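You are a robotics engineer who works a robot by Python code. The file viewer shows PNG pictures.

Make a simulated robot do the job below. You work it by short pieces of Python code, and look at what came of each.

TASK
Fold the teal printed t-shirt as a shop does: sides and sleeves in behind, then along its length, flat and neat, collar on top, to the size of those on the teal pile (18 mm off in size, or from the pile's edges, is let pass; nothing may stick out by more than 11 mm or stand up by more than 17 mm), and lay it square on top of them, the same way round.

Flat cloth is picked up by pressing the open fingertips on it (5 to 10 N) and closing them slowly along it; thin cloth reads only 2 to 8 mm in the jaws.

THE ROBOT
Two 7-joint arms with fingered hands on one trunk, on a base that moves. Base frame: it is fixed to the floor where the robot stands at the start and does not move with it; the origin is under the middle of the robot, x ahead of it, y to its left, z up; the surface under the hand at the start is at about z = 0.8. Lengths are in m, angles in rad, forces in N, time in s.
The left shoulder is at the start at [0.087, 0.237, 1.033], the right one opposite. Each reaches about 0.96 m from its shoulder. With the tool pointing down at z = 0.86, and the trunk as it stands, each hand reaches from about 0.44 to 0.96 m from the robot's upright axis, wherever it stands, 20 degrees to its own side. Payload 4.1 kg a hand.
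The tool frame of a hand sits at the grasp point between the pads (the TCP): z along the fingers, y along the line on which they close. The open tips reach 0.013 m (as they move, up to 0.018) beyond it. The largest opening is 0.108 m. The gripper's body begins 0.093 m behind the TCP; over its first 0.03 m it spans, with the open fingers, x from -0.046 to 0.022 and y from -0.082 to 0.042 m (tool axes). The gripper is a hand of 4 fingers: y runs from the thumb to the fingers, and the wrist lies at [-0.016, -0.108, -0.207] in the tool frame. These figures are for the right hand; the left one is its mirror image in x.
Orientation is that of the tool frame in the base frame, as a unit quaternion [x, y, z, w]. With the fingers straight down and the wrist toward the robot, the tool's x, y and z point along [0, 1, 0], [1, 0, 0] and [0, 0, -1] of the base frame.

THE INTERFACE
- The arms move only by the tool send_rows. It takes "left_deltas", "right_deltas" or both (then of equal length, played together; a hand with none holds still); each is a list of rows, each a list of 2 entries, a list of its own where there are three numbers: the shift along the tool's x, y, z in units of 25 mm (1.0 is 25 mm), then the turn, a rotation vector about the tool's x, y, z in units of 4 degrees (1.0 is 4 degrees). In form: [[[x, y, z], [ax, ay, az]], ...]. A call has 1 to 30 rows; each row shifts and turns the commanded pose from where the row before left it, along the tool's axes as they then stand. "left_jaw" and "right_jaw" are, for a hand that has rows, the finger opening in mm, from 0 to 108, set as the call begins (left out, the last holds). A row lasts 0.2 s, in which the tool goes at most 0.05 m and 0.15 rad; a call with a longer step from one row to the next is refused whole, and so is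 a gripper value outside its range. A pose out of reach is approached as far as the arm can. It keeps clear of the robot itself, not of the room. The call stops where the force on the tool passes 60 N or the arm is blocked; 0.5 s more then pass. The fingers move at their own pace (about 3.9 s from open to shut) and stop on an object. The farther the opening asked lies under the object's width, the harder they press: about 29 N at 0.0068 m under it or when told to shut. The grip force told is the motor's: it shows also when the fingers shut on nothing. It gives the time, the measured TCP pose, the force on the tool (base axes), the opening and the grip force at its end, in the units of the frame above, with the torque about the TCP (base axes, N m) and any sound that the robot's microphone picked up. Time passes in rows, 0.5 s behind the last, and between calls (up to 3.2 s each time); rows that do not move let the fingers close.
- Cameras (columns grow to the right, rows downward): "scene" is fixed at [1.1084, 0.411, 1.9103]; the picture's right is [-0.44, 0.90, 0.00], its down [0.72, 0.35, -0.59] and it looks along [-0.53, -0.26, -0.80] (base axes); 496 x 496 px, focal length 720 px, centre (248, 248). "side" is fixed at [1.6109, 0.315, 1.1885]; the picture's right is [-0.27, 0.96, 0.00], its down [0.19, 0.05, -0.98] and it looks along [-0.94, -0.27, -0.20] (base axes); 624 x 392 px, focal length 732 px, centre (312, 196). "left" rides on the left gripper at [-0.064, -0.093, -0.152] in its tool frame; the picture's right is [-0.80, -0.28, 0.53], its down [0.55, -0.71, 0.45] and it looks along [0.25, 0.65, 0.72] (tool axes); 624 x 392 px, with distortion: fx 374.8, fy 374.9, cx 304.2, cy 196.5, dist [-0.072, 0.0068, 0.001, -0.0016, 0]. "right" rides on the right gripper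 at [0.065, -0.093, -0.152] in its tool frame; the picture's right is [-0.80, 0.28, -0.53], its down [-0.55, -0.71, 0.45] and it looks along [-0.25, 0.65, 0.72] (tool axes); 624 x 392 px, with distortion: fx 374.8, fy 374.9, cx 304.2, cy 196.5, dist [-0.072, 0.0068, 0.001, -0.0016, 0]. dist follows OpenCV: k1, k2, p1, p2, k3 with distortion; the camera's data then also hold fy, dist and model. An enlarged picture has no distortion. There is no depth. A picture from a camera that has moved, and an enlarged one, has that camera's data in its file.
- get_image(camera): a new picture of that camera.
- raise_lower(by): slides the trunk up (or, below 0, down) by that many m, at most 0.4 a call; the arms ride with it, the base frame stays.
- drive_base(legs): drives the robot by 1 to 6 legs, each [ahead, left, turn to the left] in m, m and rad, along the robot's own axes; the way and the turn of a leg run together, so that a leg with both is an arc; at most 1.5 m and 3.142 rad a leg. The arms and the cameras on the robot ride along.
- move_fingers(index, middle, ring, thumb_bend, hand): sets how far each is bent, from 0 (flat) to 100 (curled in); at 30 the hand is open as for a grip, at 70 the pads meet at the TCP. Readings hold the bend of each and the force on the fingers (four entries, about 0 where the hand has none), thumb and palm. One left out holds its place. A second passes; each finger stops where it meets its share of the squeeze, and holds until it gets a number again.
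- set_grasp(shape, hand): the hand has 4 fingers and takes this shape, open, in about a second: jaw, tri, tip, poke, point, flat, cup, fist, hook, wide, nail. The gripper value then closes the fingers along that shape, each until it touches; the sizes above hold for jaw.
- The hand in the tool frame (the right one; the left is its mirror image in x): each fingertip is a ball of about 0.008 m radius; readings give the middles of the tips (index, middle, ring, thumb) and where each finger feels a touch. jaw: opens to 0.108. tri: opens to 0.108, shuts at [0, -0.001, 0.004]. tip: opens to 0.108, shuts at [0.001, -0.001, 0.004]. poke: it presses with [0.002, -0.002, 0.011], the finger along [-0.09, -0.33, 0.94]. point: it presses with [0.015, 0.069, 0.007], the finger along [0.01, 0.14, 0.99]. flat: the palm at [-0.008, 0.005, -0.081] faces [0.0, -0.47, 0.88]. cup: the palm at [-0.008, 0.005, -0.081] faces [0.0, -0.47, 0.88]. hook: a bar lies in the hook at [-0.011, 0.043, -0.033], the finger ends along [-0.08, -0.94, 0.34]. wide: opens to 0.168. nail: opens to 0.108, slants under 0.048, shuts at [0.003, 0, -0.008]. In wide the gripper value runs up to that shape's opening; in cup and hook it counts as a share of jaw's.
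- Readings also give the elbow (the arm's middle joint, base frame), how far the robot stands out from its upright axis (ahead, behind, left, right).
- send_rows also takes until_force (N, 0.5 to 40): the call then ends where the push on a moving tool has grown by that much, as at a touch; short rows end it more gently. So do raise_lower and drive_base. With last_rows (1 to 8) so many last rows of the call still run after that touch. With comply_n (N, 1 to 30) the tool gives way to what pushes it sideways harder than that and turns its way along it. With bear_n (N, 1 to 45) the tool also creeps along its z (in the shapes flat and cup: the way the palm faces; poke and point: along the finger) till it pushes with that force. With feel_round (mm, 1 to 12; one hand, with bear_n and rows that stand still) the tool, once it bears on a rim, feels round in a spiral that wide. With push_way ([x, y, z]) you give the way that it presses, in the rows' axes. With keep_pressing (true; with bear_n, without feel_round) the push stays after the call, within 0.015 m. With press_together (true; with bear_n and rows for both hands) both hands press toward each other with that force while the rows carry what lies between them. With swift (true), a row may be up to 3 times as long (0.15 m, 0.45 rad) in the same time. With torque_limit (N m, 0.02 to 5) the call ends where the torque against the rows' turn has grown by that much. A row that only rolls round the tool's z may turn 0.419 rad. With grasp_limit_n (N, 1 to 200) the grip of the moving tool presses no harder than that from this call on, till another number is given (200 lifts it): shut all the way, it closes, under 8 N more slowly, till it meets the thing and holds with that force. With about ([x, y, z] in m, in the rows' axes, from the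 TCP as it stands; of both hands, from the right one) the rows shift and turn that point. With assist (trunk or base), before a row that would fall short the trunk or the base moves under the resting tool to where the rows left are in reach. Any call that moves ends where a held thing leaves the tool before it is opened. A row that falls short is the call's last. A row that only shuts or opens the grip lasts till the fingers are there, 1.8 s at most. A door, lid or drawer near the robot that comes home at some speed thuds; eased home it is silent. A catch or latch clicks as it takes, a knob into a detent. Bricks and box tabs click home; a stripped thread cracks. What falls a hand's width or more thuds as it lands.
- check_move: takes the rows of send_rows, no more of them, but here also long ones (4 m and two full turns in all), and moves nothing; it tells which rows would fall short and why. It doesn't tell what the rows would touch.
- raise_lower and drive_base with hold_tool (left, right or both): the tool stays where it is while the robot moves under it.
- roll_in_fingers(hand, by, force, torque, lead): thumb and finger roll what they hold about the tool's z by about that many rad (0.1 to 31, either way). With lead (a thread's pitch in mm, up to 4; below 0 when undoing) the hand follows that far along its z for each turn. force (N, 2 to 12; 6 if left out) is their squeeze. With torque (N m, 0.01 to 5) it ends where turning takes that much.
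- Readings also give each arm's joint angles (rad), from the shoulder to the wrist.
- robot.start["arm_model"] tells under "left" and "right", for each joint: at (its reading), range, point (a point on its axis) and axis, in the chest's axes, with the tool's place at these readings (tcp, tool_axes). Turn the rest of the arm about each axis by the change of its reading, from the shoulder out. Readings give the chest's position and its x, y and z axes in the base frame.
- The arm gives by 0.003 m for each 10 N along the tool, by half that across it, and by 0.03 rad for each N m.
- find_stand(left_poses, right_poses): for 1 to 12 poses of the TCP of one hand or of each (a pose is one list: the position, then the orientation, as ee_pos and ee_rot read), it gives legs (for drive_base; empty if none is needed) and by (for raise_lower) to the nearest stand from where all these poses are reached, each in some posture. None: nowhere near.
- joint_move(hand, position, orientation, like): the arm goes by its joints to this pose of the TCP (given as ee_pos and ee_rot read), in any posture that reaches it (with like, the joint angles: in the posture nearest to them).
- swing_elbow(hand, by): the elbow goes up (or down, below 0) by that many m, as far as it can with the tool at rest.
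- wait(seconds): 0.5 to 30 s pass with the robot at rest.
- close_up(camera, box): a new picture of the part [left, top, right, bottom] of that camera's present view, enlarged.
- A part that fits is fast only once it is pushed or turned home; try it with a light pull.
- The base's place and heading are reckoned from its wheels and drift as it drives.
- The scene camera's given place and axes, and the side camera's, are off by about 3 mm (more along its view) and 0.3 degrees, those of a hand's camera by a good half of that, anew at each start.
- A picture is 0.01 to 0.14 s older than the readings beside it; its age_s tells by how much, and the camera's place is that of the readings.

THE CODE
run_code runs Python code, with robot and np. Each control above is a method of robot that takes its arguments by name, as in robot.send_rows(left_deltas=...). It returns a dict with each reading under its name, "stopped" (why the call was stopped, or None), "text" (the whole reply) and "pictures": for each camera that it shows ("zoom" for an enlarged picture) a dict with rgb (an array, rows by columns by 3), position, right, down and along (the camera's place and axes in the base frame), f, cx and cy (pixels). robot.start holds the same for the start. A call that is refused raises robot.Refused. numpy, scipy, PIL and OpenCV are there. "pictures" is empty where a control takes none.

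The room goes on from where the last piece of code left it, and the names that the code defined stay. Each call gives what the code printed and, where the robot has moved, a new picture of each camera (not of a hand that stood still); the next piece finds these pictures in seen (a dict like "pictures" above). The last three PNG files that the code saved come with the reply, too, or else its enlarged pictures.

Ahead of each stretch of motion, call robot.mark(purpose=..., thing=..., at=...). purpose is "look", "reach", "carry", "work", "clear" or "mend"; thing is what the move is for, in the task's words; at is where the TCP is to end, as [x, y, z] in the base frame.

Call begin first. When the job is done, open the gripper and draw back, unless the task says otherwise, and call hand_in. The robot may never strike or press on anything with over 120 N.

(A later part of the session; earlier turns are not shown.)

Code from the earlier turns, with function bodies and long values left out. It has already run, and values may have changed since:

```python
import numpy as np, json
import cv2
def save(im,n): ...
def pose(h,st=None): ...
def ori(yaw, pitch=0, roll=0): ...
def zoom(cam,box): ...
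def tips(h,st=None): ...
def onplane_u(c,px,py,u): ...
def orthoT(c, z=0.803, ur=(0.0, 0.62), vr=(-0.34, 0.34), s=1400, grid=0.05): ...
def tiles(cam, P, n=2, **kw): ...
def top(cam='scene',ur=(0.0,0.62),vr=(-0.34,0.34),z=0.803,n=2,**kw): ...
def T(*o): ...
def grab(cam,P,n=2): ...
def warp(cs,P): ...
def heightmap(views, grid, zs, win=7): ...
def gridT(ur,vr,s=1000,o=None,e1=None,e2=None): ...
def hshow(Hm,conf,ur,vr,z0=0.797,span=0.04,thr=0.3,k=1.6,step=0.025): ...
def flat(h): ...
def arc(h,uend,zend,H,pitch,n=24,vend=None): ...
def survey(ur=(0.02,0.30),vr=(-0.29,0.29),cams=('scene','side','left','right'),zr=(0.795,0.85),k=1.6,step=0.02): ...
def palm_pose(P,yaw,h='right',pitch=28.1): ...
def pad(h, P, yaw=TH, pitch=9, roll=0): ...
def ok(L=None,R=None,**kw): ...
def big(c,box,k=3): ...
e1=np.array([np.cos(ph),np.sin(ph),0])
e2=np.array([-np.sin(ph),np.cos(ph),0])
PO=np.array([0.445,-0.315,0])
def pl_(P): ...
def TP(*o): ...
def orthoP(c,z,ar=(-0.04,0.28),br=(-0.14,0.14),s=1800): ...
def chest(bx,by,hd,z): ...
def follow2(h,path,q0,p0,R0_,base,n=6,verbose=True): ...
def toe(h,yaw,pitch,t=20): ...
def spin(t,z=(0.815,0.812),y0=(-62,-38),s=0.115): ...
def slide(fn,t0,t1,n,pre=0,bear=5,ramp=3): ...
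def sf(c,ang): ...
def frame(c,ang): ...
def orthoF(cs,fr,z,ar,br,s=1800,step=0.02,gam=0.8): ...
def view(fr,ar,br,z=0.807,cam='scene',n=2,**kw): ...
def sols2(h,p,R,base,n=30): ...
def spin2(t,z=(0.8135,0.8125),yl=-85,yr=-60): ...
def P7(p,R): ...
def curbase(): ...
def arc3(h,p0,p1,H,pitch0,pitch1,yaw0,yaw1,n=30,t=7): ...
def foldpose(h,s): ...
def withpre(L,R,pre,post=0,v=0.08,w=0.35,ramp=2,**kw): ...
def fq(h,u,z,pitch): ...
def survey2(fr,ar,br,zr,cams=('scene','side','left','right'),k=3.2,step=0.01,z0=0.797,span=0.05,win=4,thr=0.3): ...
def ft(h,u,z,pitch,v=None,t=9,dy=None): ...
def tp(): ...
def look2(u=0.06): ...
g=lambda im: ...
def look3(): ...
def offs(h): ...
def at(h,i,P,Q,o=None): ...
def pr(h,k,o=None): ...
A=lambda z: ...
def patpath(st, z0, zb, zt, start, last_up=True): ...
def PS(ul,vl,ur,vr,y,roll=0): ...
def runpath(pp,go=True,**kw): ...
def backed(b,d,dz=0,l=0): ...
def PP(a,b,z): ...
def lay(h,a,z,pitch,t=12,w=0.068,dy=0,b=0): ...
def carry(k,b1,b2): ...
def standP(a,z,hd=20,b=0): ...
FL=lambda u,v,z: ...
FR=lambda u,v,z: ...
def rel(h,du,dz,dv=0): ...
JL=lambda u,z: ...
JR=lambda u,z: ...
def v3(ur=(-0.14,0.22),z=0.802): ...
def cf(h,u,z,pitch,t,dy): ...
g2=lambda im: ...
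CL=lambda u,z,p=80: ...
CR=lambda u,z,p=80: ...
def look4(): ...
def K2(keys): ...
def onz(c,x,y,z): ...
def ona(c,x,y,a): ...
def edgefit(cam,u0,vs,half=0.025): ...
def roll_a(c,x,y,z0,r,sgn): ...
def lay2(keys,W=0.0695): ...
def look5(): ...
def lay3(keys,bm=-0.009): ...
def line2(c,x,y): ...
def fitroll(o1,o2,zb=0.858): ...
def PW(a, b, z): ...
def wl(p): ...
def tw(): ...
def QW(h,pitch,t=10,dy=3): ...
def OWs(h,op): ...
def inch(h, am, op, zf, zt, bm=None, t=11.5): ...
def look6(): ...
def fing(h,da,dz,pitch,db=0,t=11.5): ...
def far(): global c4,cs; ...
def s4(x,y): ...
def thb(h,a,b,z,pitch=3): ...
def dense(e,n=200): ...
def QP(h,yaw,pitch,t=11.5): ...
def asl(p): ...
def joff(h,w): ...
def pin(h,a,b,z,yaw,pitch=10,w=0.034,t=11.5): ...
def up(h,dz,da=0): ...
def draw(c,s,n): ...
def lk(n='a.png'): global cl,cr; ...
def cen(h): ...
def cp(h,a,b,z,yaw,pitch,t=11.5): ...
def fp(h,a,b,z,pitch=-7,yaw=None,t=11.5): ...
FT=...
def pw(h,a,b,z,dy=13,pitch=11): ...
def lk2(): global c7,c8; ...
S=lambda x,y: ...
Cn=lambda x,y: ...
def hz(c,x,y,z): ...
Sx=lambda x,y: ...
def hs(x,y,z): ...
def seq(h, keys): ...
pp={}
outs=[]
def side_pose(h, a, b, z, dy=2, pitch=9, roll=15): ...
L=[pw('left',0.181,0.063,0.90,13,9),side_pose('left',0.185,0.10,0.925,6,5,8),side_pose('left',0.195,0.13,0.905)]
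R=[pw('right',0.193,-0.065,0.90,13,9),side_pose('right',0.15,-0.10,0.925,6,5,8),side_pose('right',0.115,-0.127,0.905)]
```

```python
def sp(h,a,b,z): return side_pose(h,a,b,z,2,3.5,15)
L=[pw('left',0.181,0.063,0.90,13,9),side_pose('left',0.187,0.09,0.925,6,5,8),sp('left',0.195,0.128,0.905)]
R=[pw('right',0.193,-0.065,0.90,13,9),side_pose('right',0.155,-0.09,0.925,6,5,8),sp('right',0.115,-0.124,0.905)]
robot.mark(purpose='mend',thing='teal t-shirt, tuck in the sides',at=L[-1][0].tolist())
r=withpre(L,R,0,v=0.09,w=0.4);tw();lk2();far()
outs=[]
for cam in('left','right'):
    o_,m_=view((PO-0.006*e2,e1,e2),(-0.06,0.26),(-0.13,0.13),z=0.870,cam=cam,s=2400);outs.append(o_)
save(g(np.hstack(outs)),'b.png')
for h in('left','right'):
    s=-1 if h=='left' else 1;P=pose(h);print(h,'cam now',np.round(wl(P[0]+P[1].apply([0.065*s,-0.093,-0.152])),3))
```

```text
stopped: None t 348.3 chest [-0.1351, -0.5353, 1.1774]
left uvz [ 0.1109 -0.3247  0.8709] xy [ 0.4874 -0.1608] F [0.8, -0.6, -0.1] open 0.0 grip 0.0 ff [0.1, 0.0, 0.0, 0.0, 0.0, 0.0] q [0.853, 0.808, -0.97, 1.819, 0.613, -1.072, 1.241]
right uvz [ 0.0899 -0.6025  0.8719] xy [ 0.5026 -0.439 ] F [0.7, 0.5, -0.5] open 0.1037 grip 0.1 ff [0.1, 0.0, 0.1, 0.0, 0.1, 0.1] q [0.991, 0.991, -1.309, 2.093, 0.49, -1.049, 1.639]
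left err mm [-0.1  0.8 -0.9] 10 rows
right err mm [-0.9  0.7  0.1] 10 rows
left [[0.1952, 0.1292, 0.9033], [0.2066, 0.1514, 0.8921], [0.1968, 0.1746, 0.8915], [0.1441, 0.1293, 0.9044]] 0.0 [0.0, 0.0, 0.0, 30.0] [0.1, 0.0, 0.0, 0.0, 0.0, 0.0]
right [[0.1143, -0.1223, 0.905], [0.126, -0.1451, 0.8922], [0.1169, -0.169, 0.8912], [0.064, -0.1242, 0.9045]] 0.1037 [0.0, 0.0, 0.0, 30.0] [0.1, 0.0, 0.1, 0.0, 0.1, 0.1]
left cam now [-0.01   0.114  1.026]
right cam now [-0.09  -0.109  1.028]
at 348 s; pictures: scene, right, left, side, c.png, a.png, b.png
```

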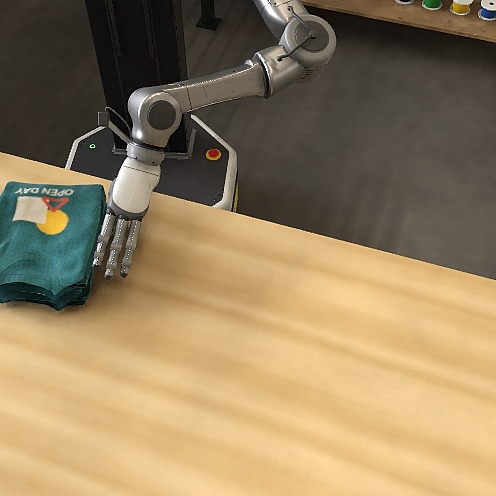

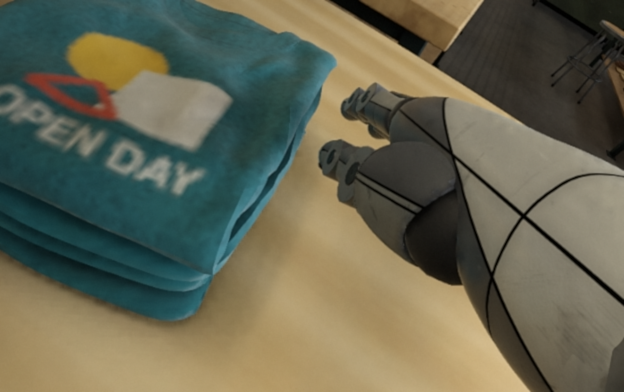

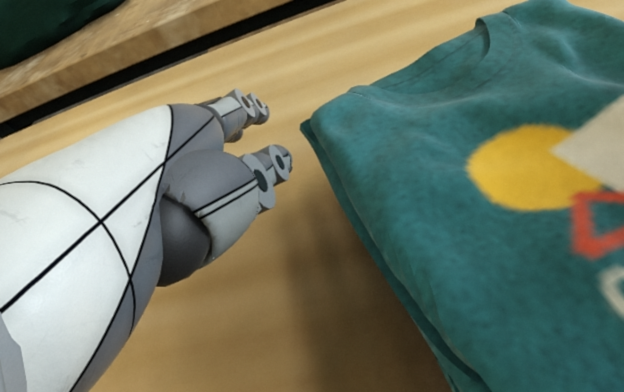

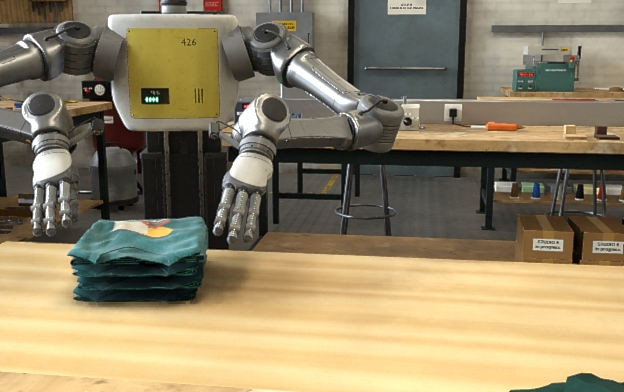

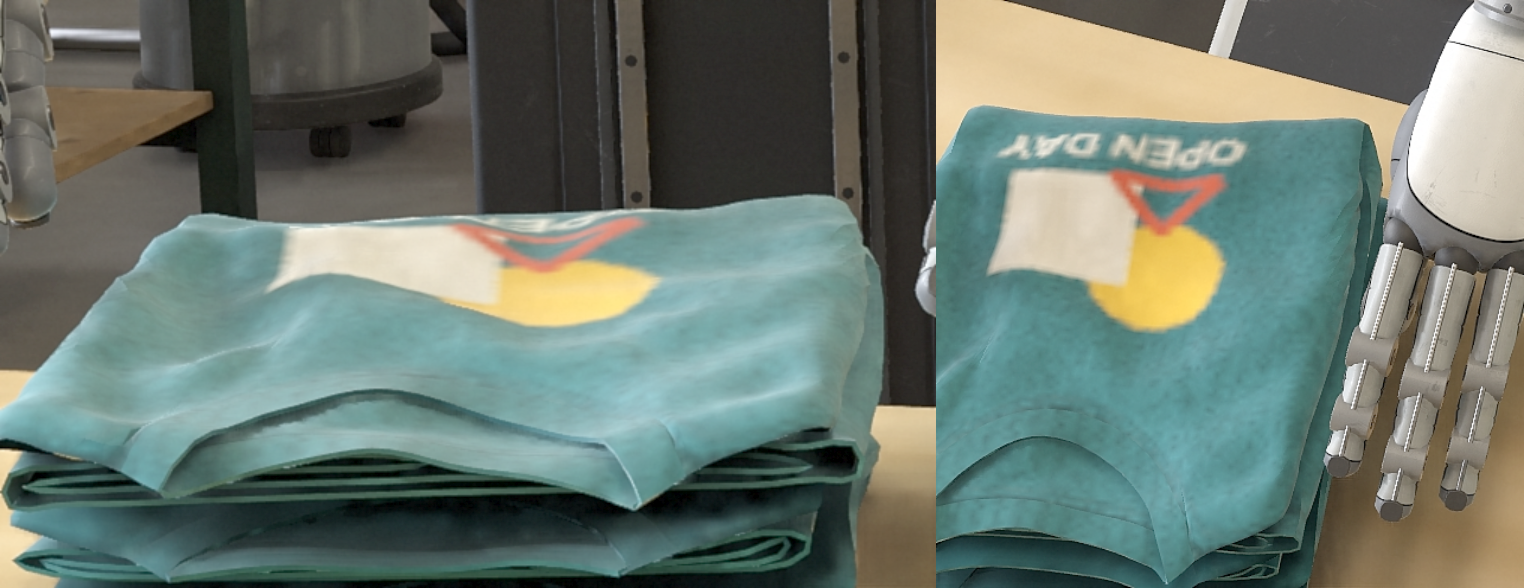

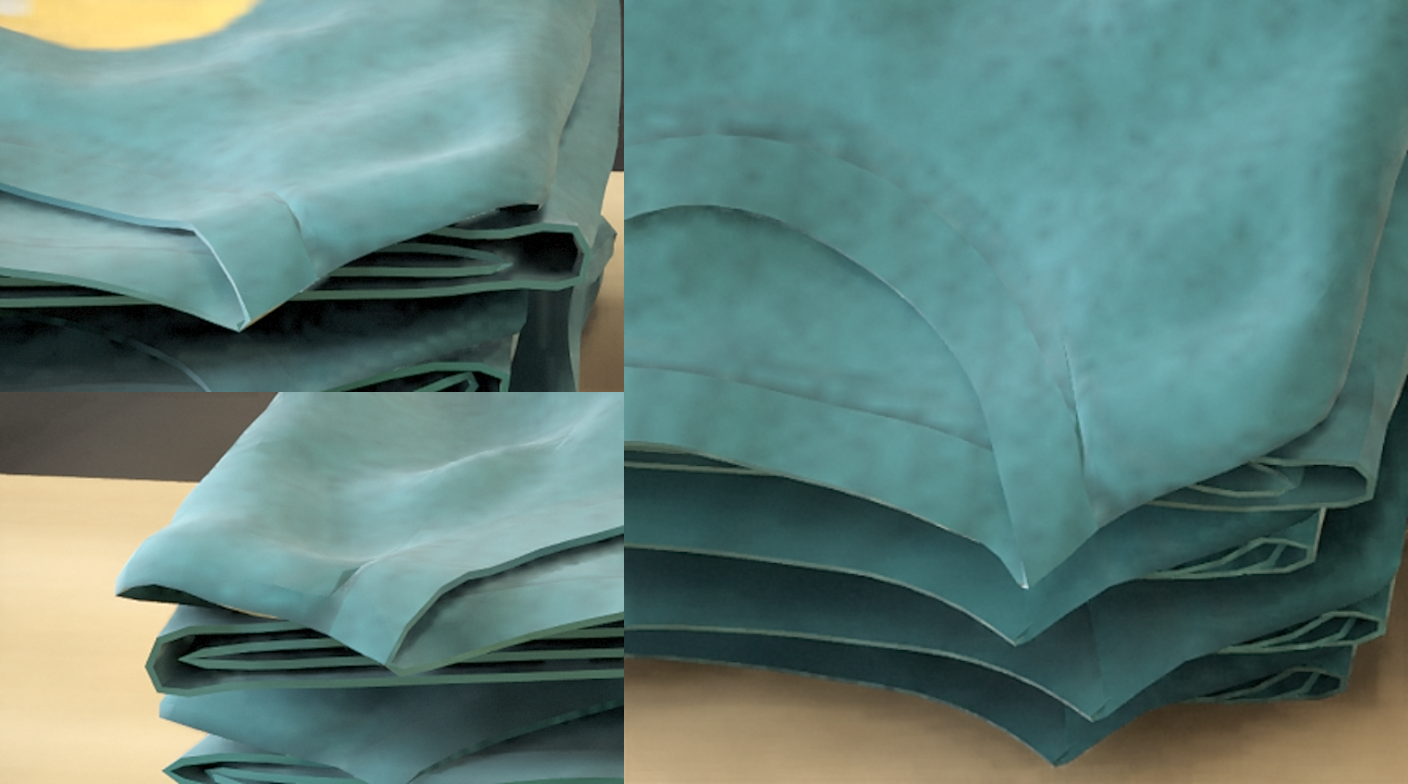

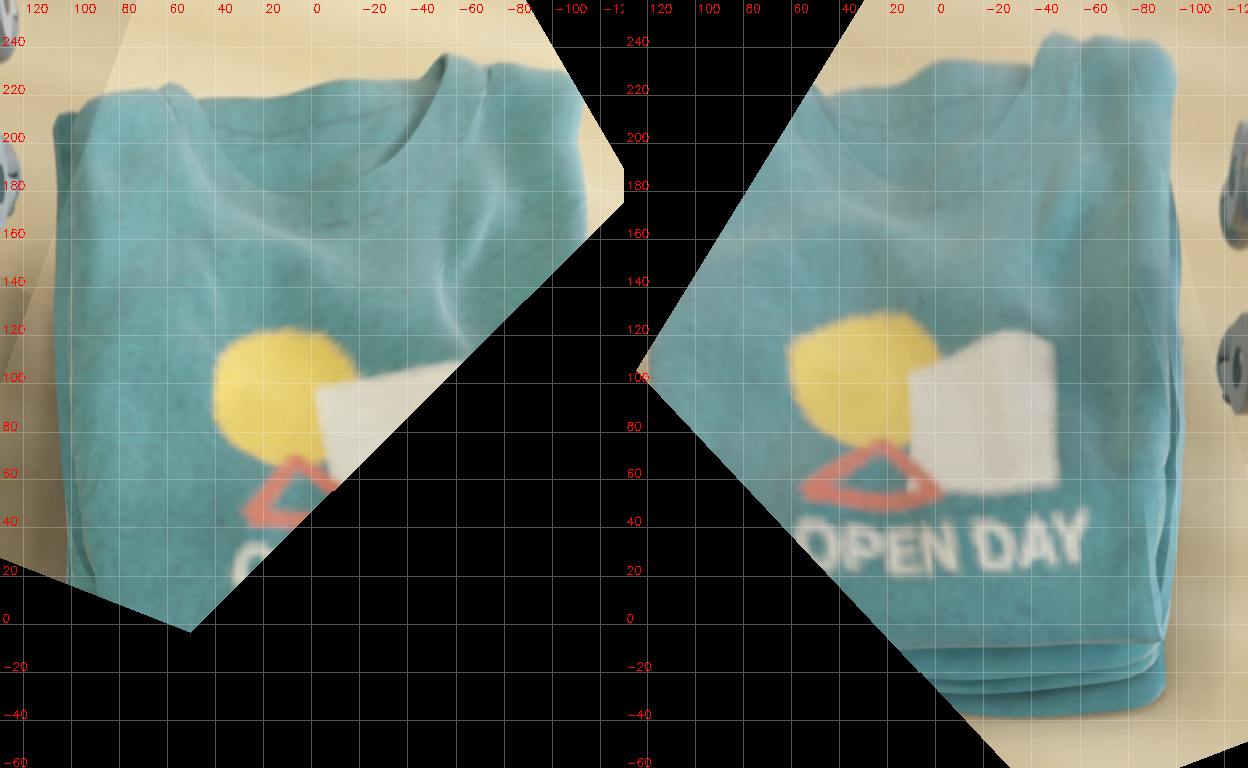

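```python
z2=zoom('right',[130,40,400,330]);z1=zoom('left',[250,80,520,392])
save(g(cv2.resize(z2['rgb'],None,fx=2,fy=2)),'a.png');save(g(cv2.resize(z1['rgb'],None,fx=2,fy=2)),'b.png')
```

```text
at 348 s; pictures: a.png, b.png
```

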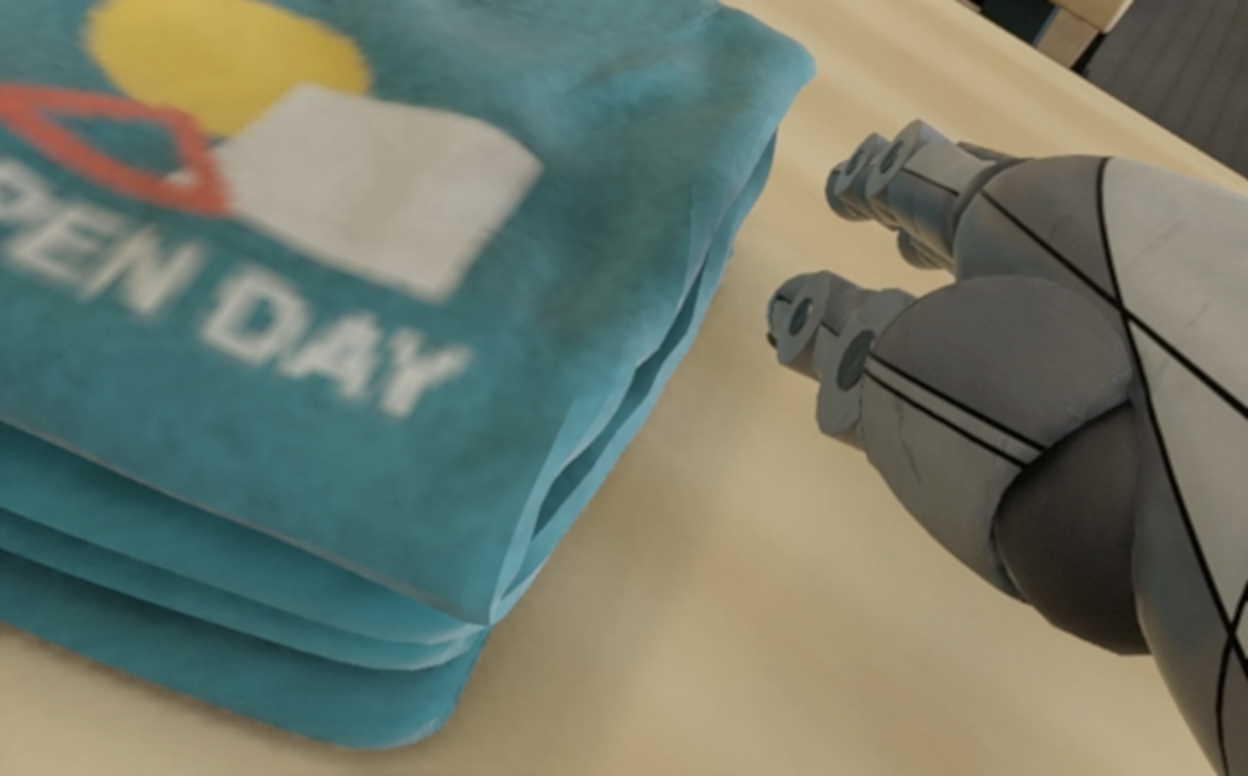

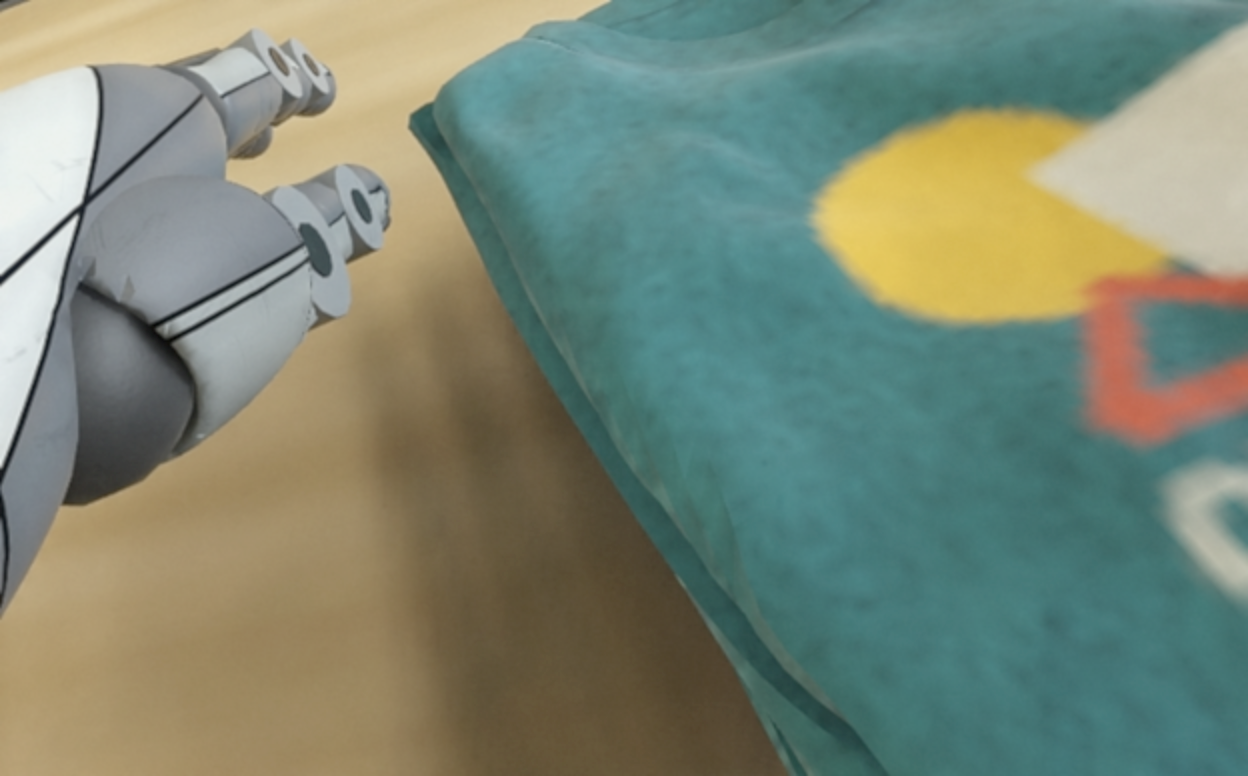

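```python
pp={}
for h,a_,s,bo,bi in(('left',0.192,1,0.126,0.1045),('right',0.122,-1,0.123,0.102)):
    pp[h]=seq(h,[(sp(h,a_,s*bo,0.88),1),(sp(h,a_,s*(bo-0.002),0.8665),2),(sp(h,a_,s*bi,0.8665),5),(sp(h,a_,s*bi,0.8665),2)])
robot.mark(purpose='mend',thing='teal t-shirt, tuck in the sides',at=pp['left'][-1][0].tolist())
r=runpath(pp);tw()
def edges(z=0.868):
    outs=[]
    for cam,br in(('left',(0.06,0.135)),('right',(-0.135,-0.06))):
        o_,m_=view((PO-0.006*e2,e1,e2),(-0.03,0.25),br,z=z,cam=cam,s=3400);outs.append(o_)
    save(g(np.hstack(outs)),'b.png')
edges();lk2();far()
```

```text
10 every row is in reach
left fingertips at the last pose, as now bent (base frame): [[0.591, -0.158, 0.869], [0.595, -0.133, 0.858], [0.579, -0.114, 0.856], [0.544, -0.174, 0.869]]
right fingertips at the last pose, as now bent (base frame): [[0.597, -0.376, 0.869], [0.616, -0.393, 0.858], [0.616, -0.418, 0.856], [0.55, -0.393, 0.869]]
stopped: None t 350.3 chest [-0.135, -0.5354, 1.178]
left uvz [ 0.1139 -0.3499  0.8335] xy [ 0.4936 -0.1854] F [0.6, -0.7, -0.1] open 0.0 grip 0.1 ff [0.1, 0.1, 0.0, 0.1, 0.1, 0.1] q [0.812, 0.726, -0.991, 1.761, 0.522, -1.045, 1.262]
right uvz [ 0.0932 -0.5802  0.8336] xy [ 0.5029 -0.4164] F [1.1, -0.4, -0.2] open 0.1037 grip 0.1 ff [0.0, 0.0, 0.0, 0.0, 0.1, 0.0] q [0.946, 0.899, -1.33, 2.0, 0.4, -1.03, 1.669]
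left err [ 0.8 -0.7  0.2]
right err [0.4 0.3 0.3]
left [[0.1926, 0.1045, 0.866], [0.204, 0.1265, 0.8547], [0.1941, 0.1498, 0.8539], [0.1414, 0.1044, 0.8671]] 0.0 [0.0, 0.0, 0.0, 30.0] [0.1, 0.1, 0.0, 0.1, 0.1, 0.1]
right [[0.1221, -0.1024, 0.8675], [0.1337, -0.1252, 0.8546], [0.1244, -0.149, 0.8532], [0.0718, -0.1039, 0.8667]] 0.1037 [0.0, 0.0, 0.0, 30.0] [0.0, 0.0, 0.0, 0.0, 0.1, 0.0]
at 350 s; pictures: scene, right, left, side, b.png, c.png, a.png
```

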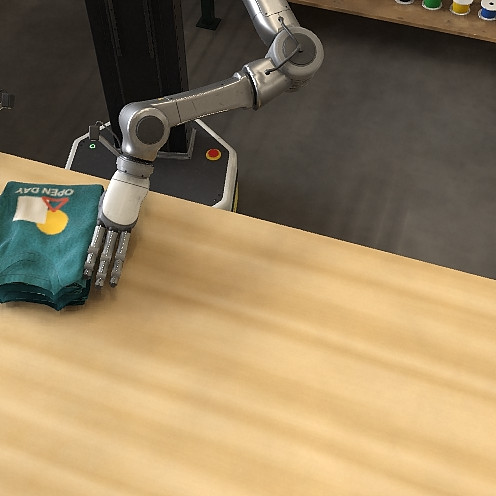

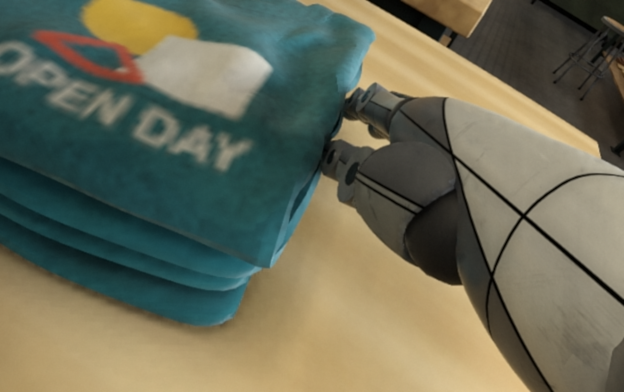

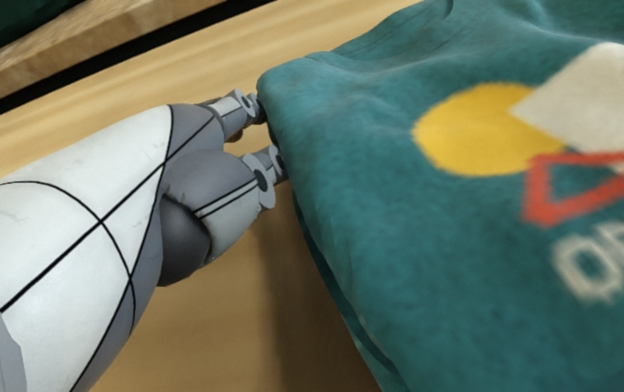

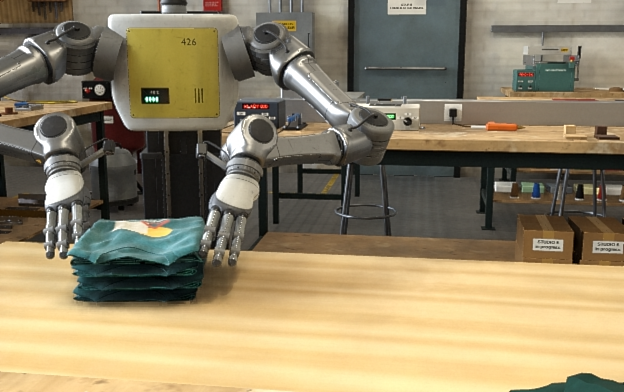

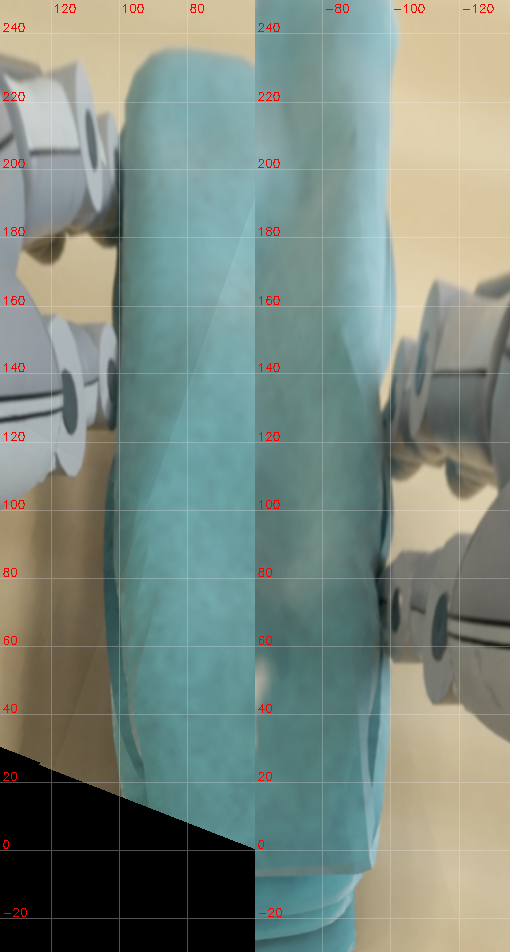

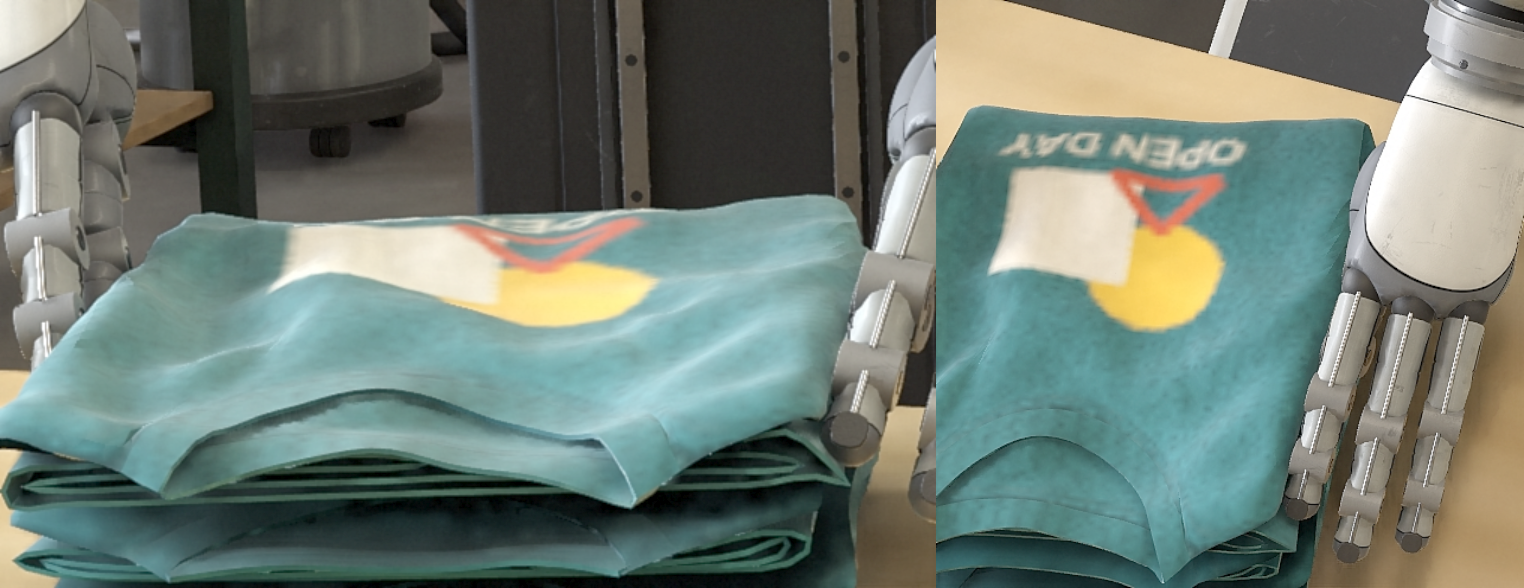

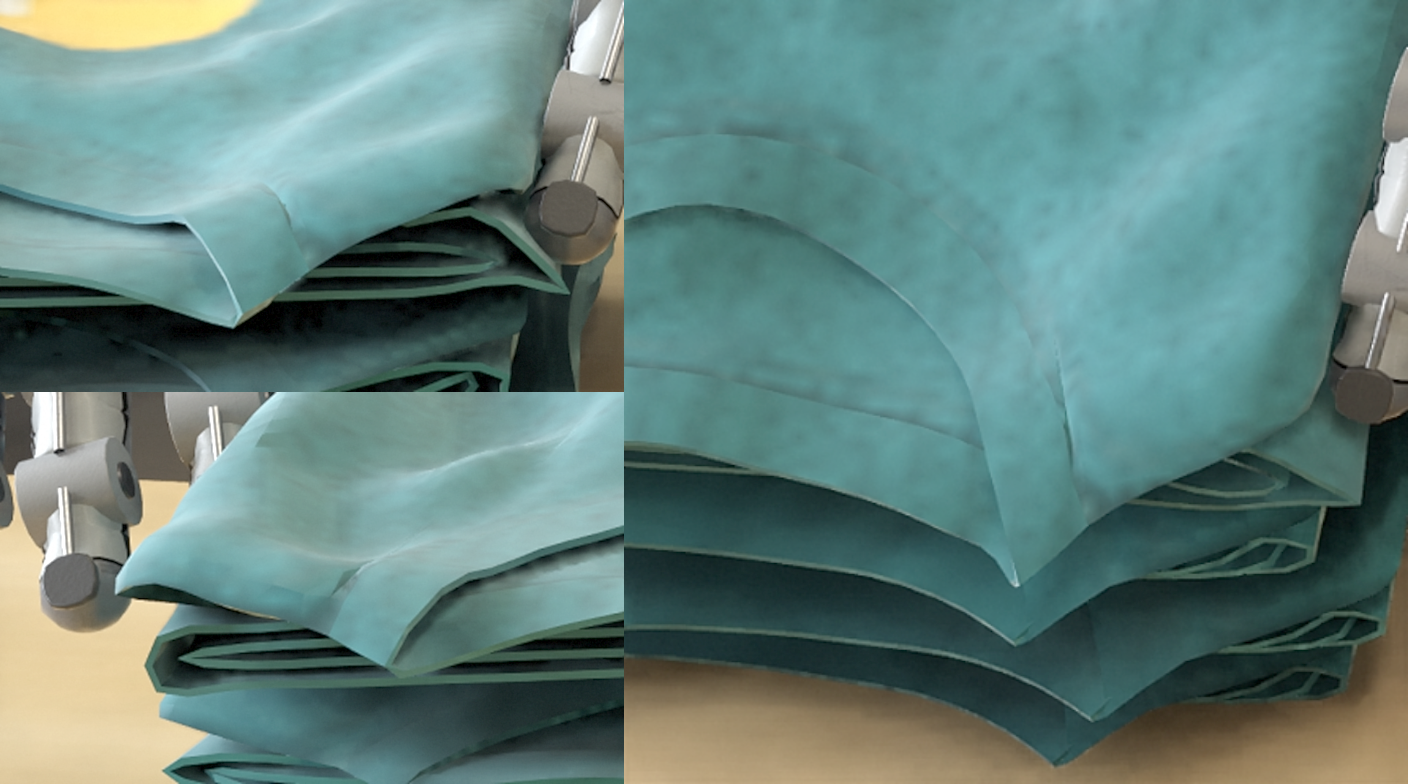

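```python
pp={}
for h,a_,a2,s in(('left',0.192,0.17,1),('right',0.122,0.14,-1)):
    pp[h]=seq(h,[(sp(h,a_,s*0.113,0.8665),2),(sp(h,a2,s*0.124,0.8665),2)])
robot.mark(purpose='mend',thing='teal t-shirt, tuck in the sides',at=pp['left'][-1][0].tolist())
r=runpath(pp);tw();edges();lk2();far()
```

```text
4 every row is in reach
left fingertips at the last pose, as now bent (base frame): [[0.563, -0.146, 0.869], [0.567, -0.121, 0.857], [0.551, -0.102, 0.856], [0.516, -0.162, 0.869]]
right fingertips at the last pose, as now bent (base frame): [[0.621, -0.39, 0.869], [0.64, -0.407, 0.857], [0.64, -0.432, 0.856], [0.574, -0.407, 0.869]]
stopped: None t 351.7 chest [-0.135, -0.5356, 1.1773]
left uvz [ 0.0867 -0.3347  0.8329] xy [ 0.4647 -0.1738] F [1.4, -1.5, -0.5] open 0.0 grip 0.0 ff [0.0, 0.1, 0.0, 0.0, 0.0, 0.0] q [0.773, 0.796, -0.993, 1.854, 0.511, -1.054, 1.285]
right uvz [ 0.1157 -0.5982  0.8331] xy [ 0.5276 -0.4313] F [-0.6, 0.8, -0.7] open 0.1037 grip 0.0 ff [0.0, 0.0, 0.0, 0.1, 0.0, 0.1] q [0.955, 0.93, -1.323, 1.951, 0.445, -0.962, 1.611]
left err [-0.6 -0.1 -0.4]
right err [ 0.6  0.1 -0.2]
left [[0.1695, 0.1247, 0.8651], [0.1809, 0.1469, 0.8539], [0.171, 0.1701, 0.8533], [0.1184, 0.1247, 0.8663]] 0.0 [0.0, 0.0, 0.0, 30.0] [0.0, 0.1, 0.0, 0.0, 0.0, 0.0]
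right [[0.1402, -0.1235, 0.867], [0.152, -0.1463, 0.8542], [0.1428, -0.1702, 0.853], [0.0898, -0.1254, 0.8662]] 0.1037 [0.0, 0.0, 0.0, 30.0] [0.0, 0.0, 0.0, 0.1, 0.0, 0.1]
at 352 s; pictures: scene, right, left, side, b.png, c.png, a.png
```

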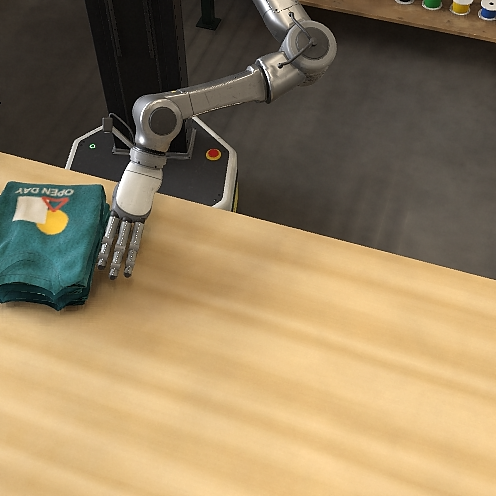

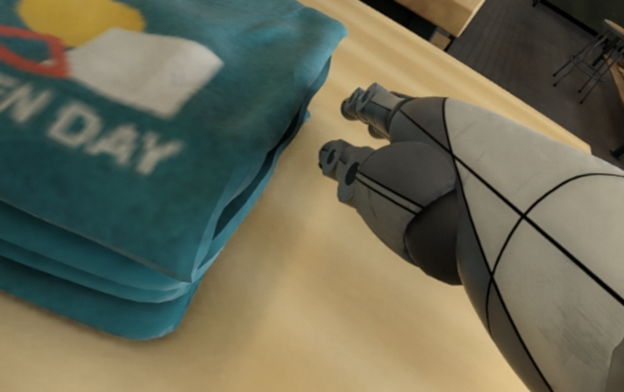

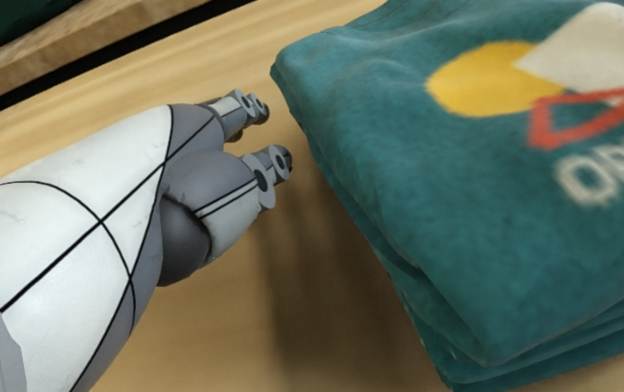

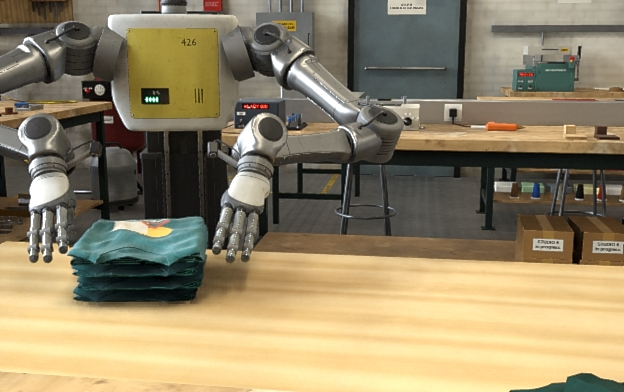

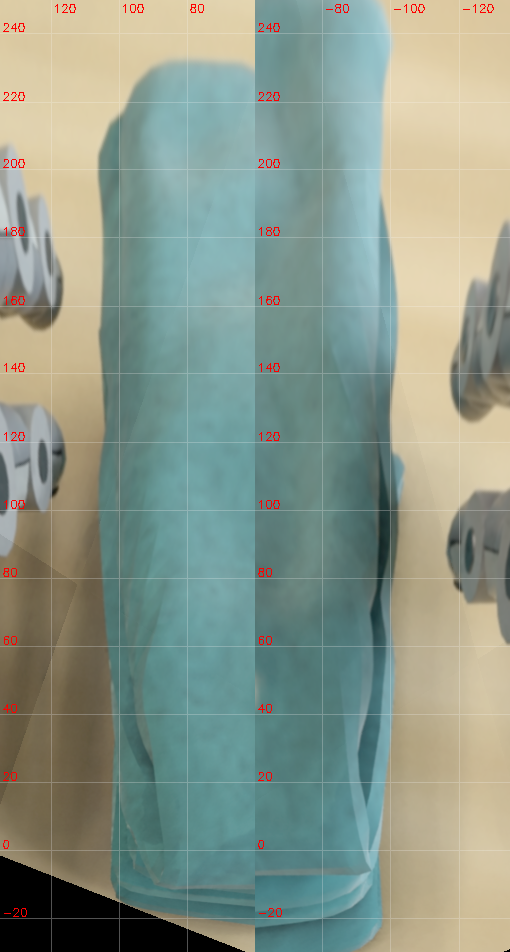

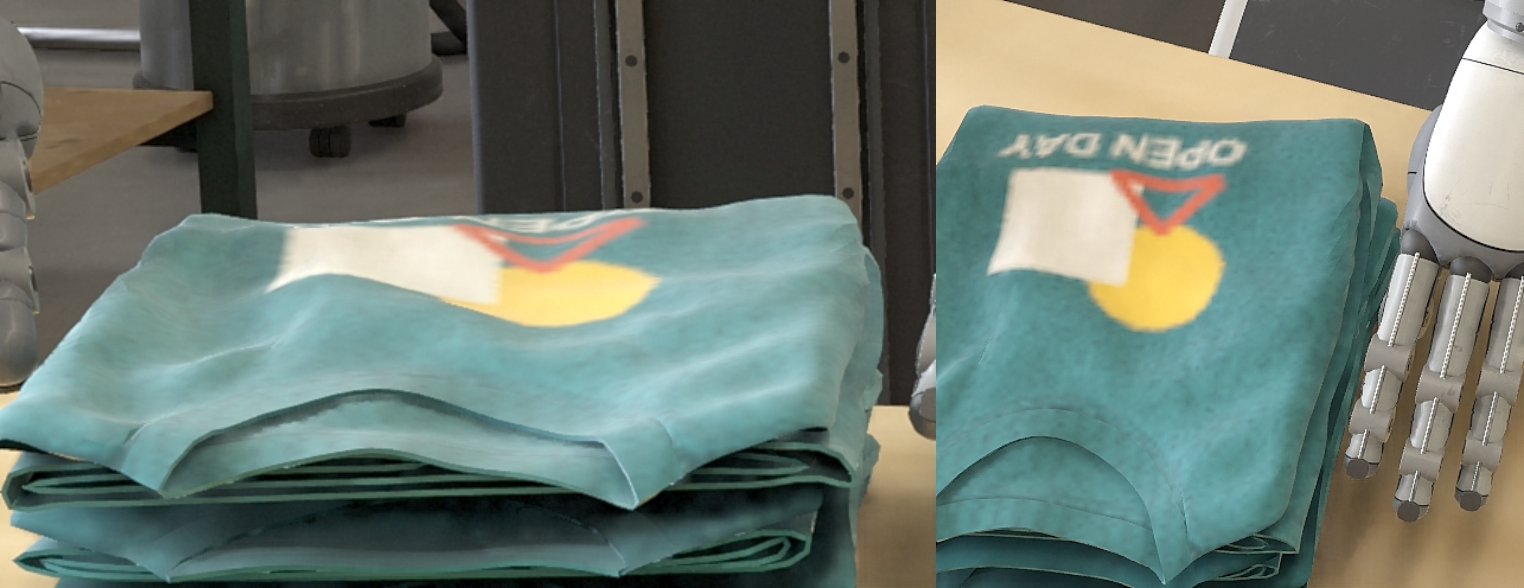

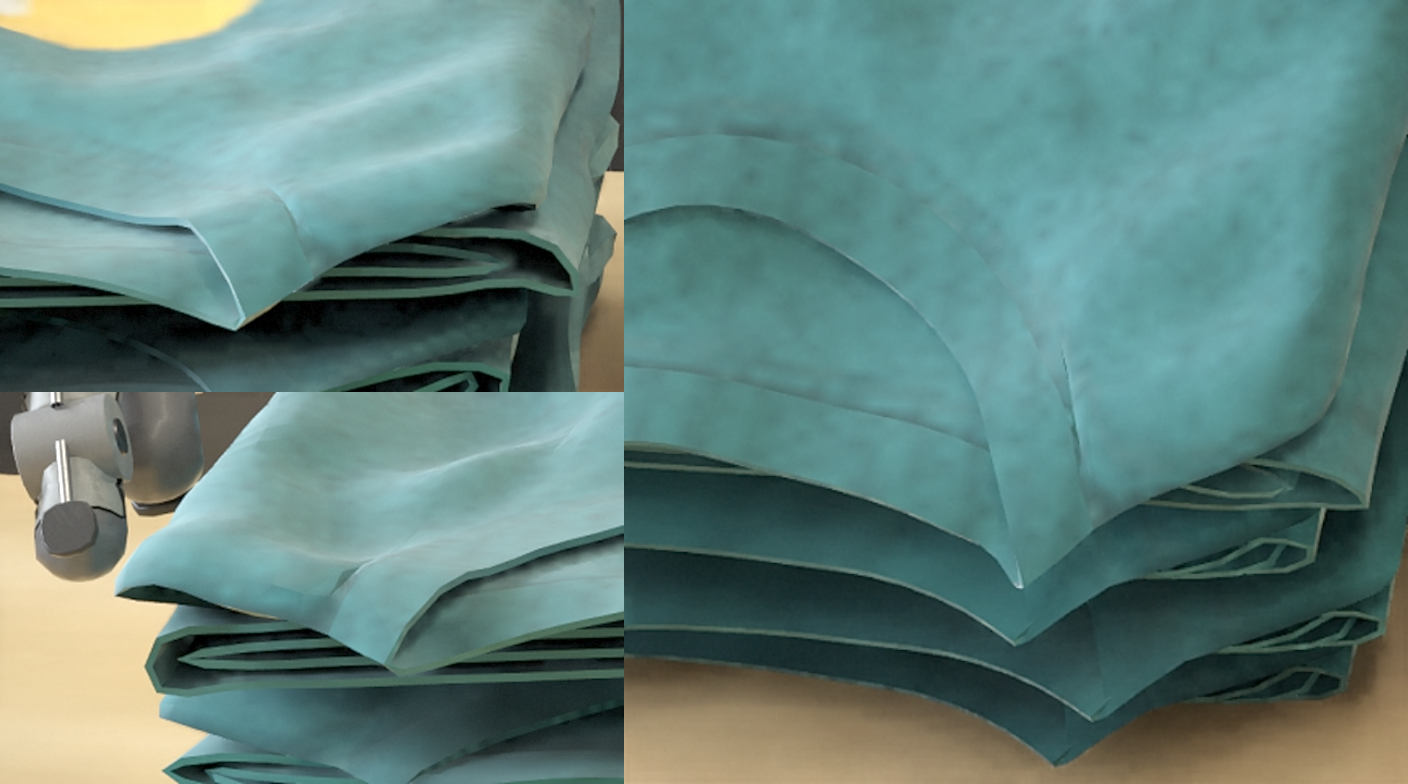

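```python
pp={}
for h,a1,a2,s,k in(('left',0.203,0.125,1,0.0),('right',0.165,0.085,-1,-0.002)):
    keys=[]
    for a_,n in((a1,2),(a2,3)):
        keys+=[(sp(h,a_,s*0.122,0.860),n),(sp(h,a_,s*(0.110+k),0.861),2),(sp(h,a_,s*(0.104+k),0.866),2),(sp(h,a_,s*(0.0995+k),0.8695),1),(sp(h,a_,s*(0.0995+k),0.8695),2),(sp(h,a_,s*0.108,0.873),1),(sp(h,a_,s*0.123,0.871),2)]
    pp[h]=seq(h,keys)
robot.mark(purpose='mend',thing='teal t-shirt, tuck in the sides',at=pp['left'][-1][0].tolist())
r=runpath(pp);tw();edges();lk2();far()
```

```text
25 every row is in reach
left fingertips at the last pose, as now bent (base frame): [[0.521, -0.162, 0.874], [0.525, -0.137, 0.862], [0.509, -0.118, 0.86], [0.474, -0.178, 0.874]]
right fingertips at the last pose, as now bent (base frame): [[0.568, -0.407, 0.874], [0.587, -0.424, 0.862], [0.587, -0.45, 0.861], [0.521, -0.425, 0.874]]
stopped: None t 357.2 chest [-0.1356, -0.5355, 1.1769]
left uvz [ 0.0426 -0.3446  0.8376] xy [ 0.4222 -0.1894] F [1.4, -1.5, -1.0] open 0.0 grip 0.2 ff [0.1, 0.1, 0.0, 0.0, 0.1, 0.0] q [0.703, 0.834, -0.977, 2.007, 0.456, -1.129, 1.339]
right uvz [ 0.0611 -0.6082  0.838 ] xy [ 0.4747 -0.4483] F [-1.1, 2.0, -1.0] open 0.1037 grip 0.1 ff [0.0, 0.1, 0.0, 0.0, 0.1, 0.1] q [0.894, 0.979, -1.319, 2.128, 0.365, -1.065, 1.681]
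left err [-1.   0.2 -0.2]
right err [-0.1  0.4  0.2]
left [[0.1235, 0.1246, 0.8704], [0.1356, 0.1462, 0.8587], [0.1257, 0.1694, 0.8581], [0.073, 0.124, 0.8711]] 0.0 [0.0, 0.0, 0.0, 30.0] [0.1, 0.1, 0.0, 0.0, 0.1, 0.0]
right [[0.0848, -0.1222, 0.8714], [0.0965, -0.1451, 0.8586], [0.0873, -0.169, 0.8575], [0.0345, -0.124, 0.8708]] 0.1037 [0.0, 0.0, 0.0, 30.0] [0.0, 0.1, 0.0, 0.0, 0.1, 0.1]
at 357 s; pictures: scene, right, left, side, b.png, c.png, a.png
```

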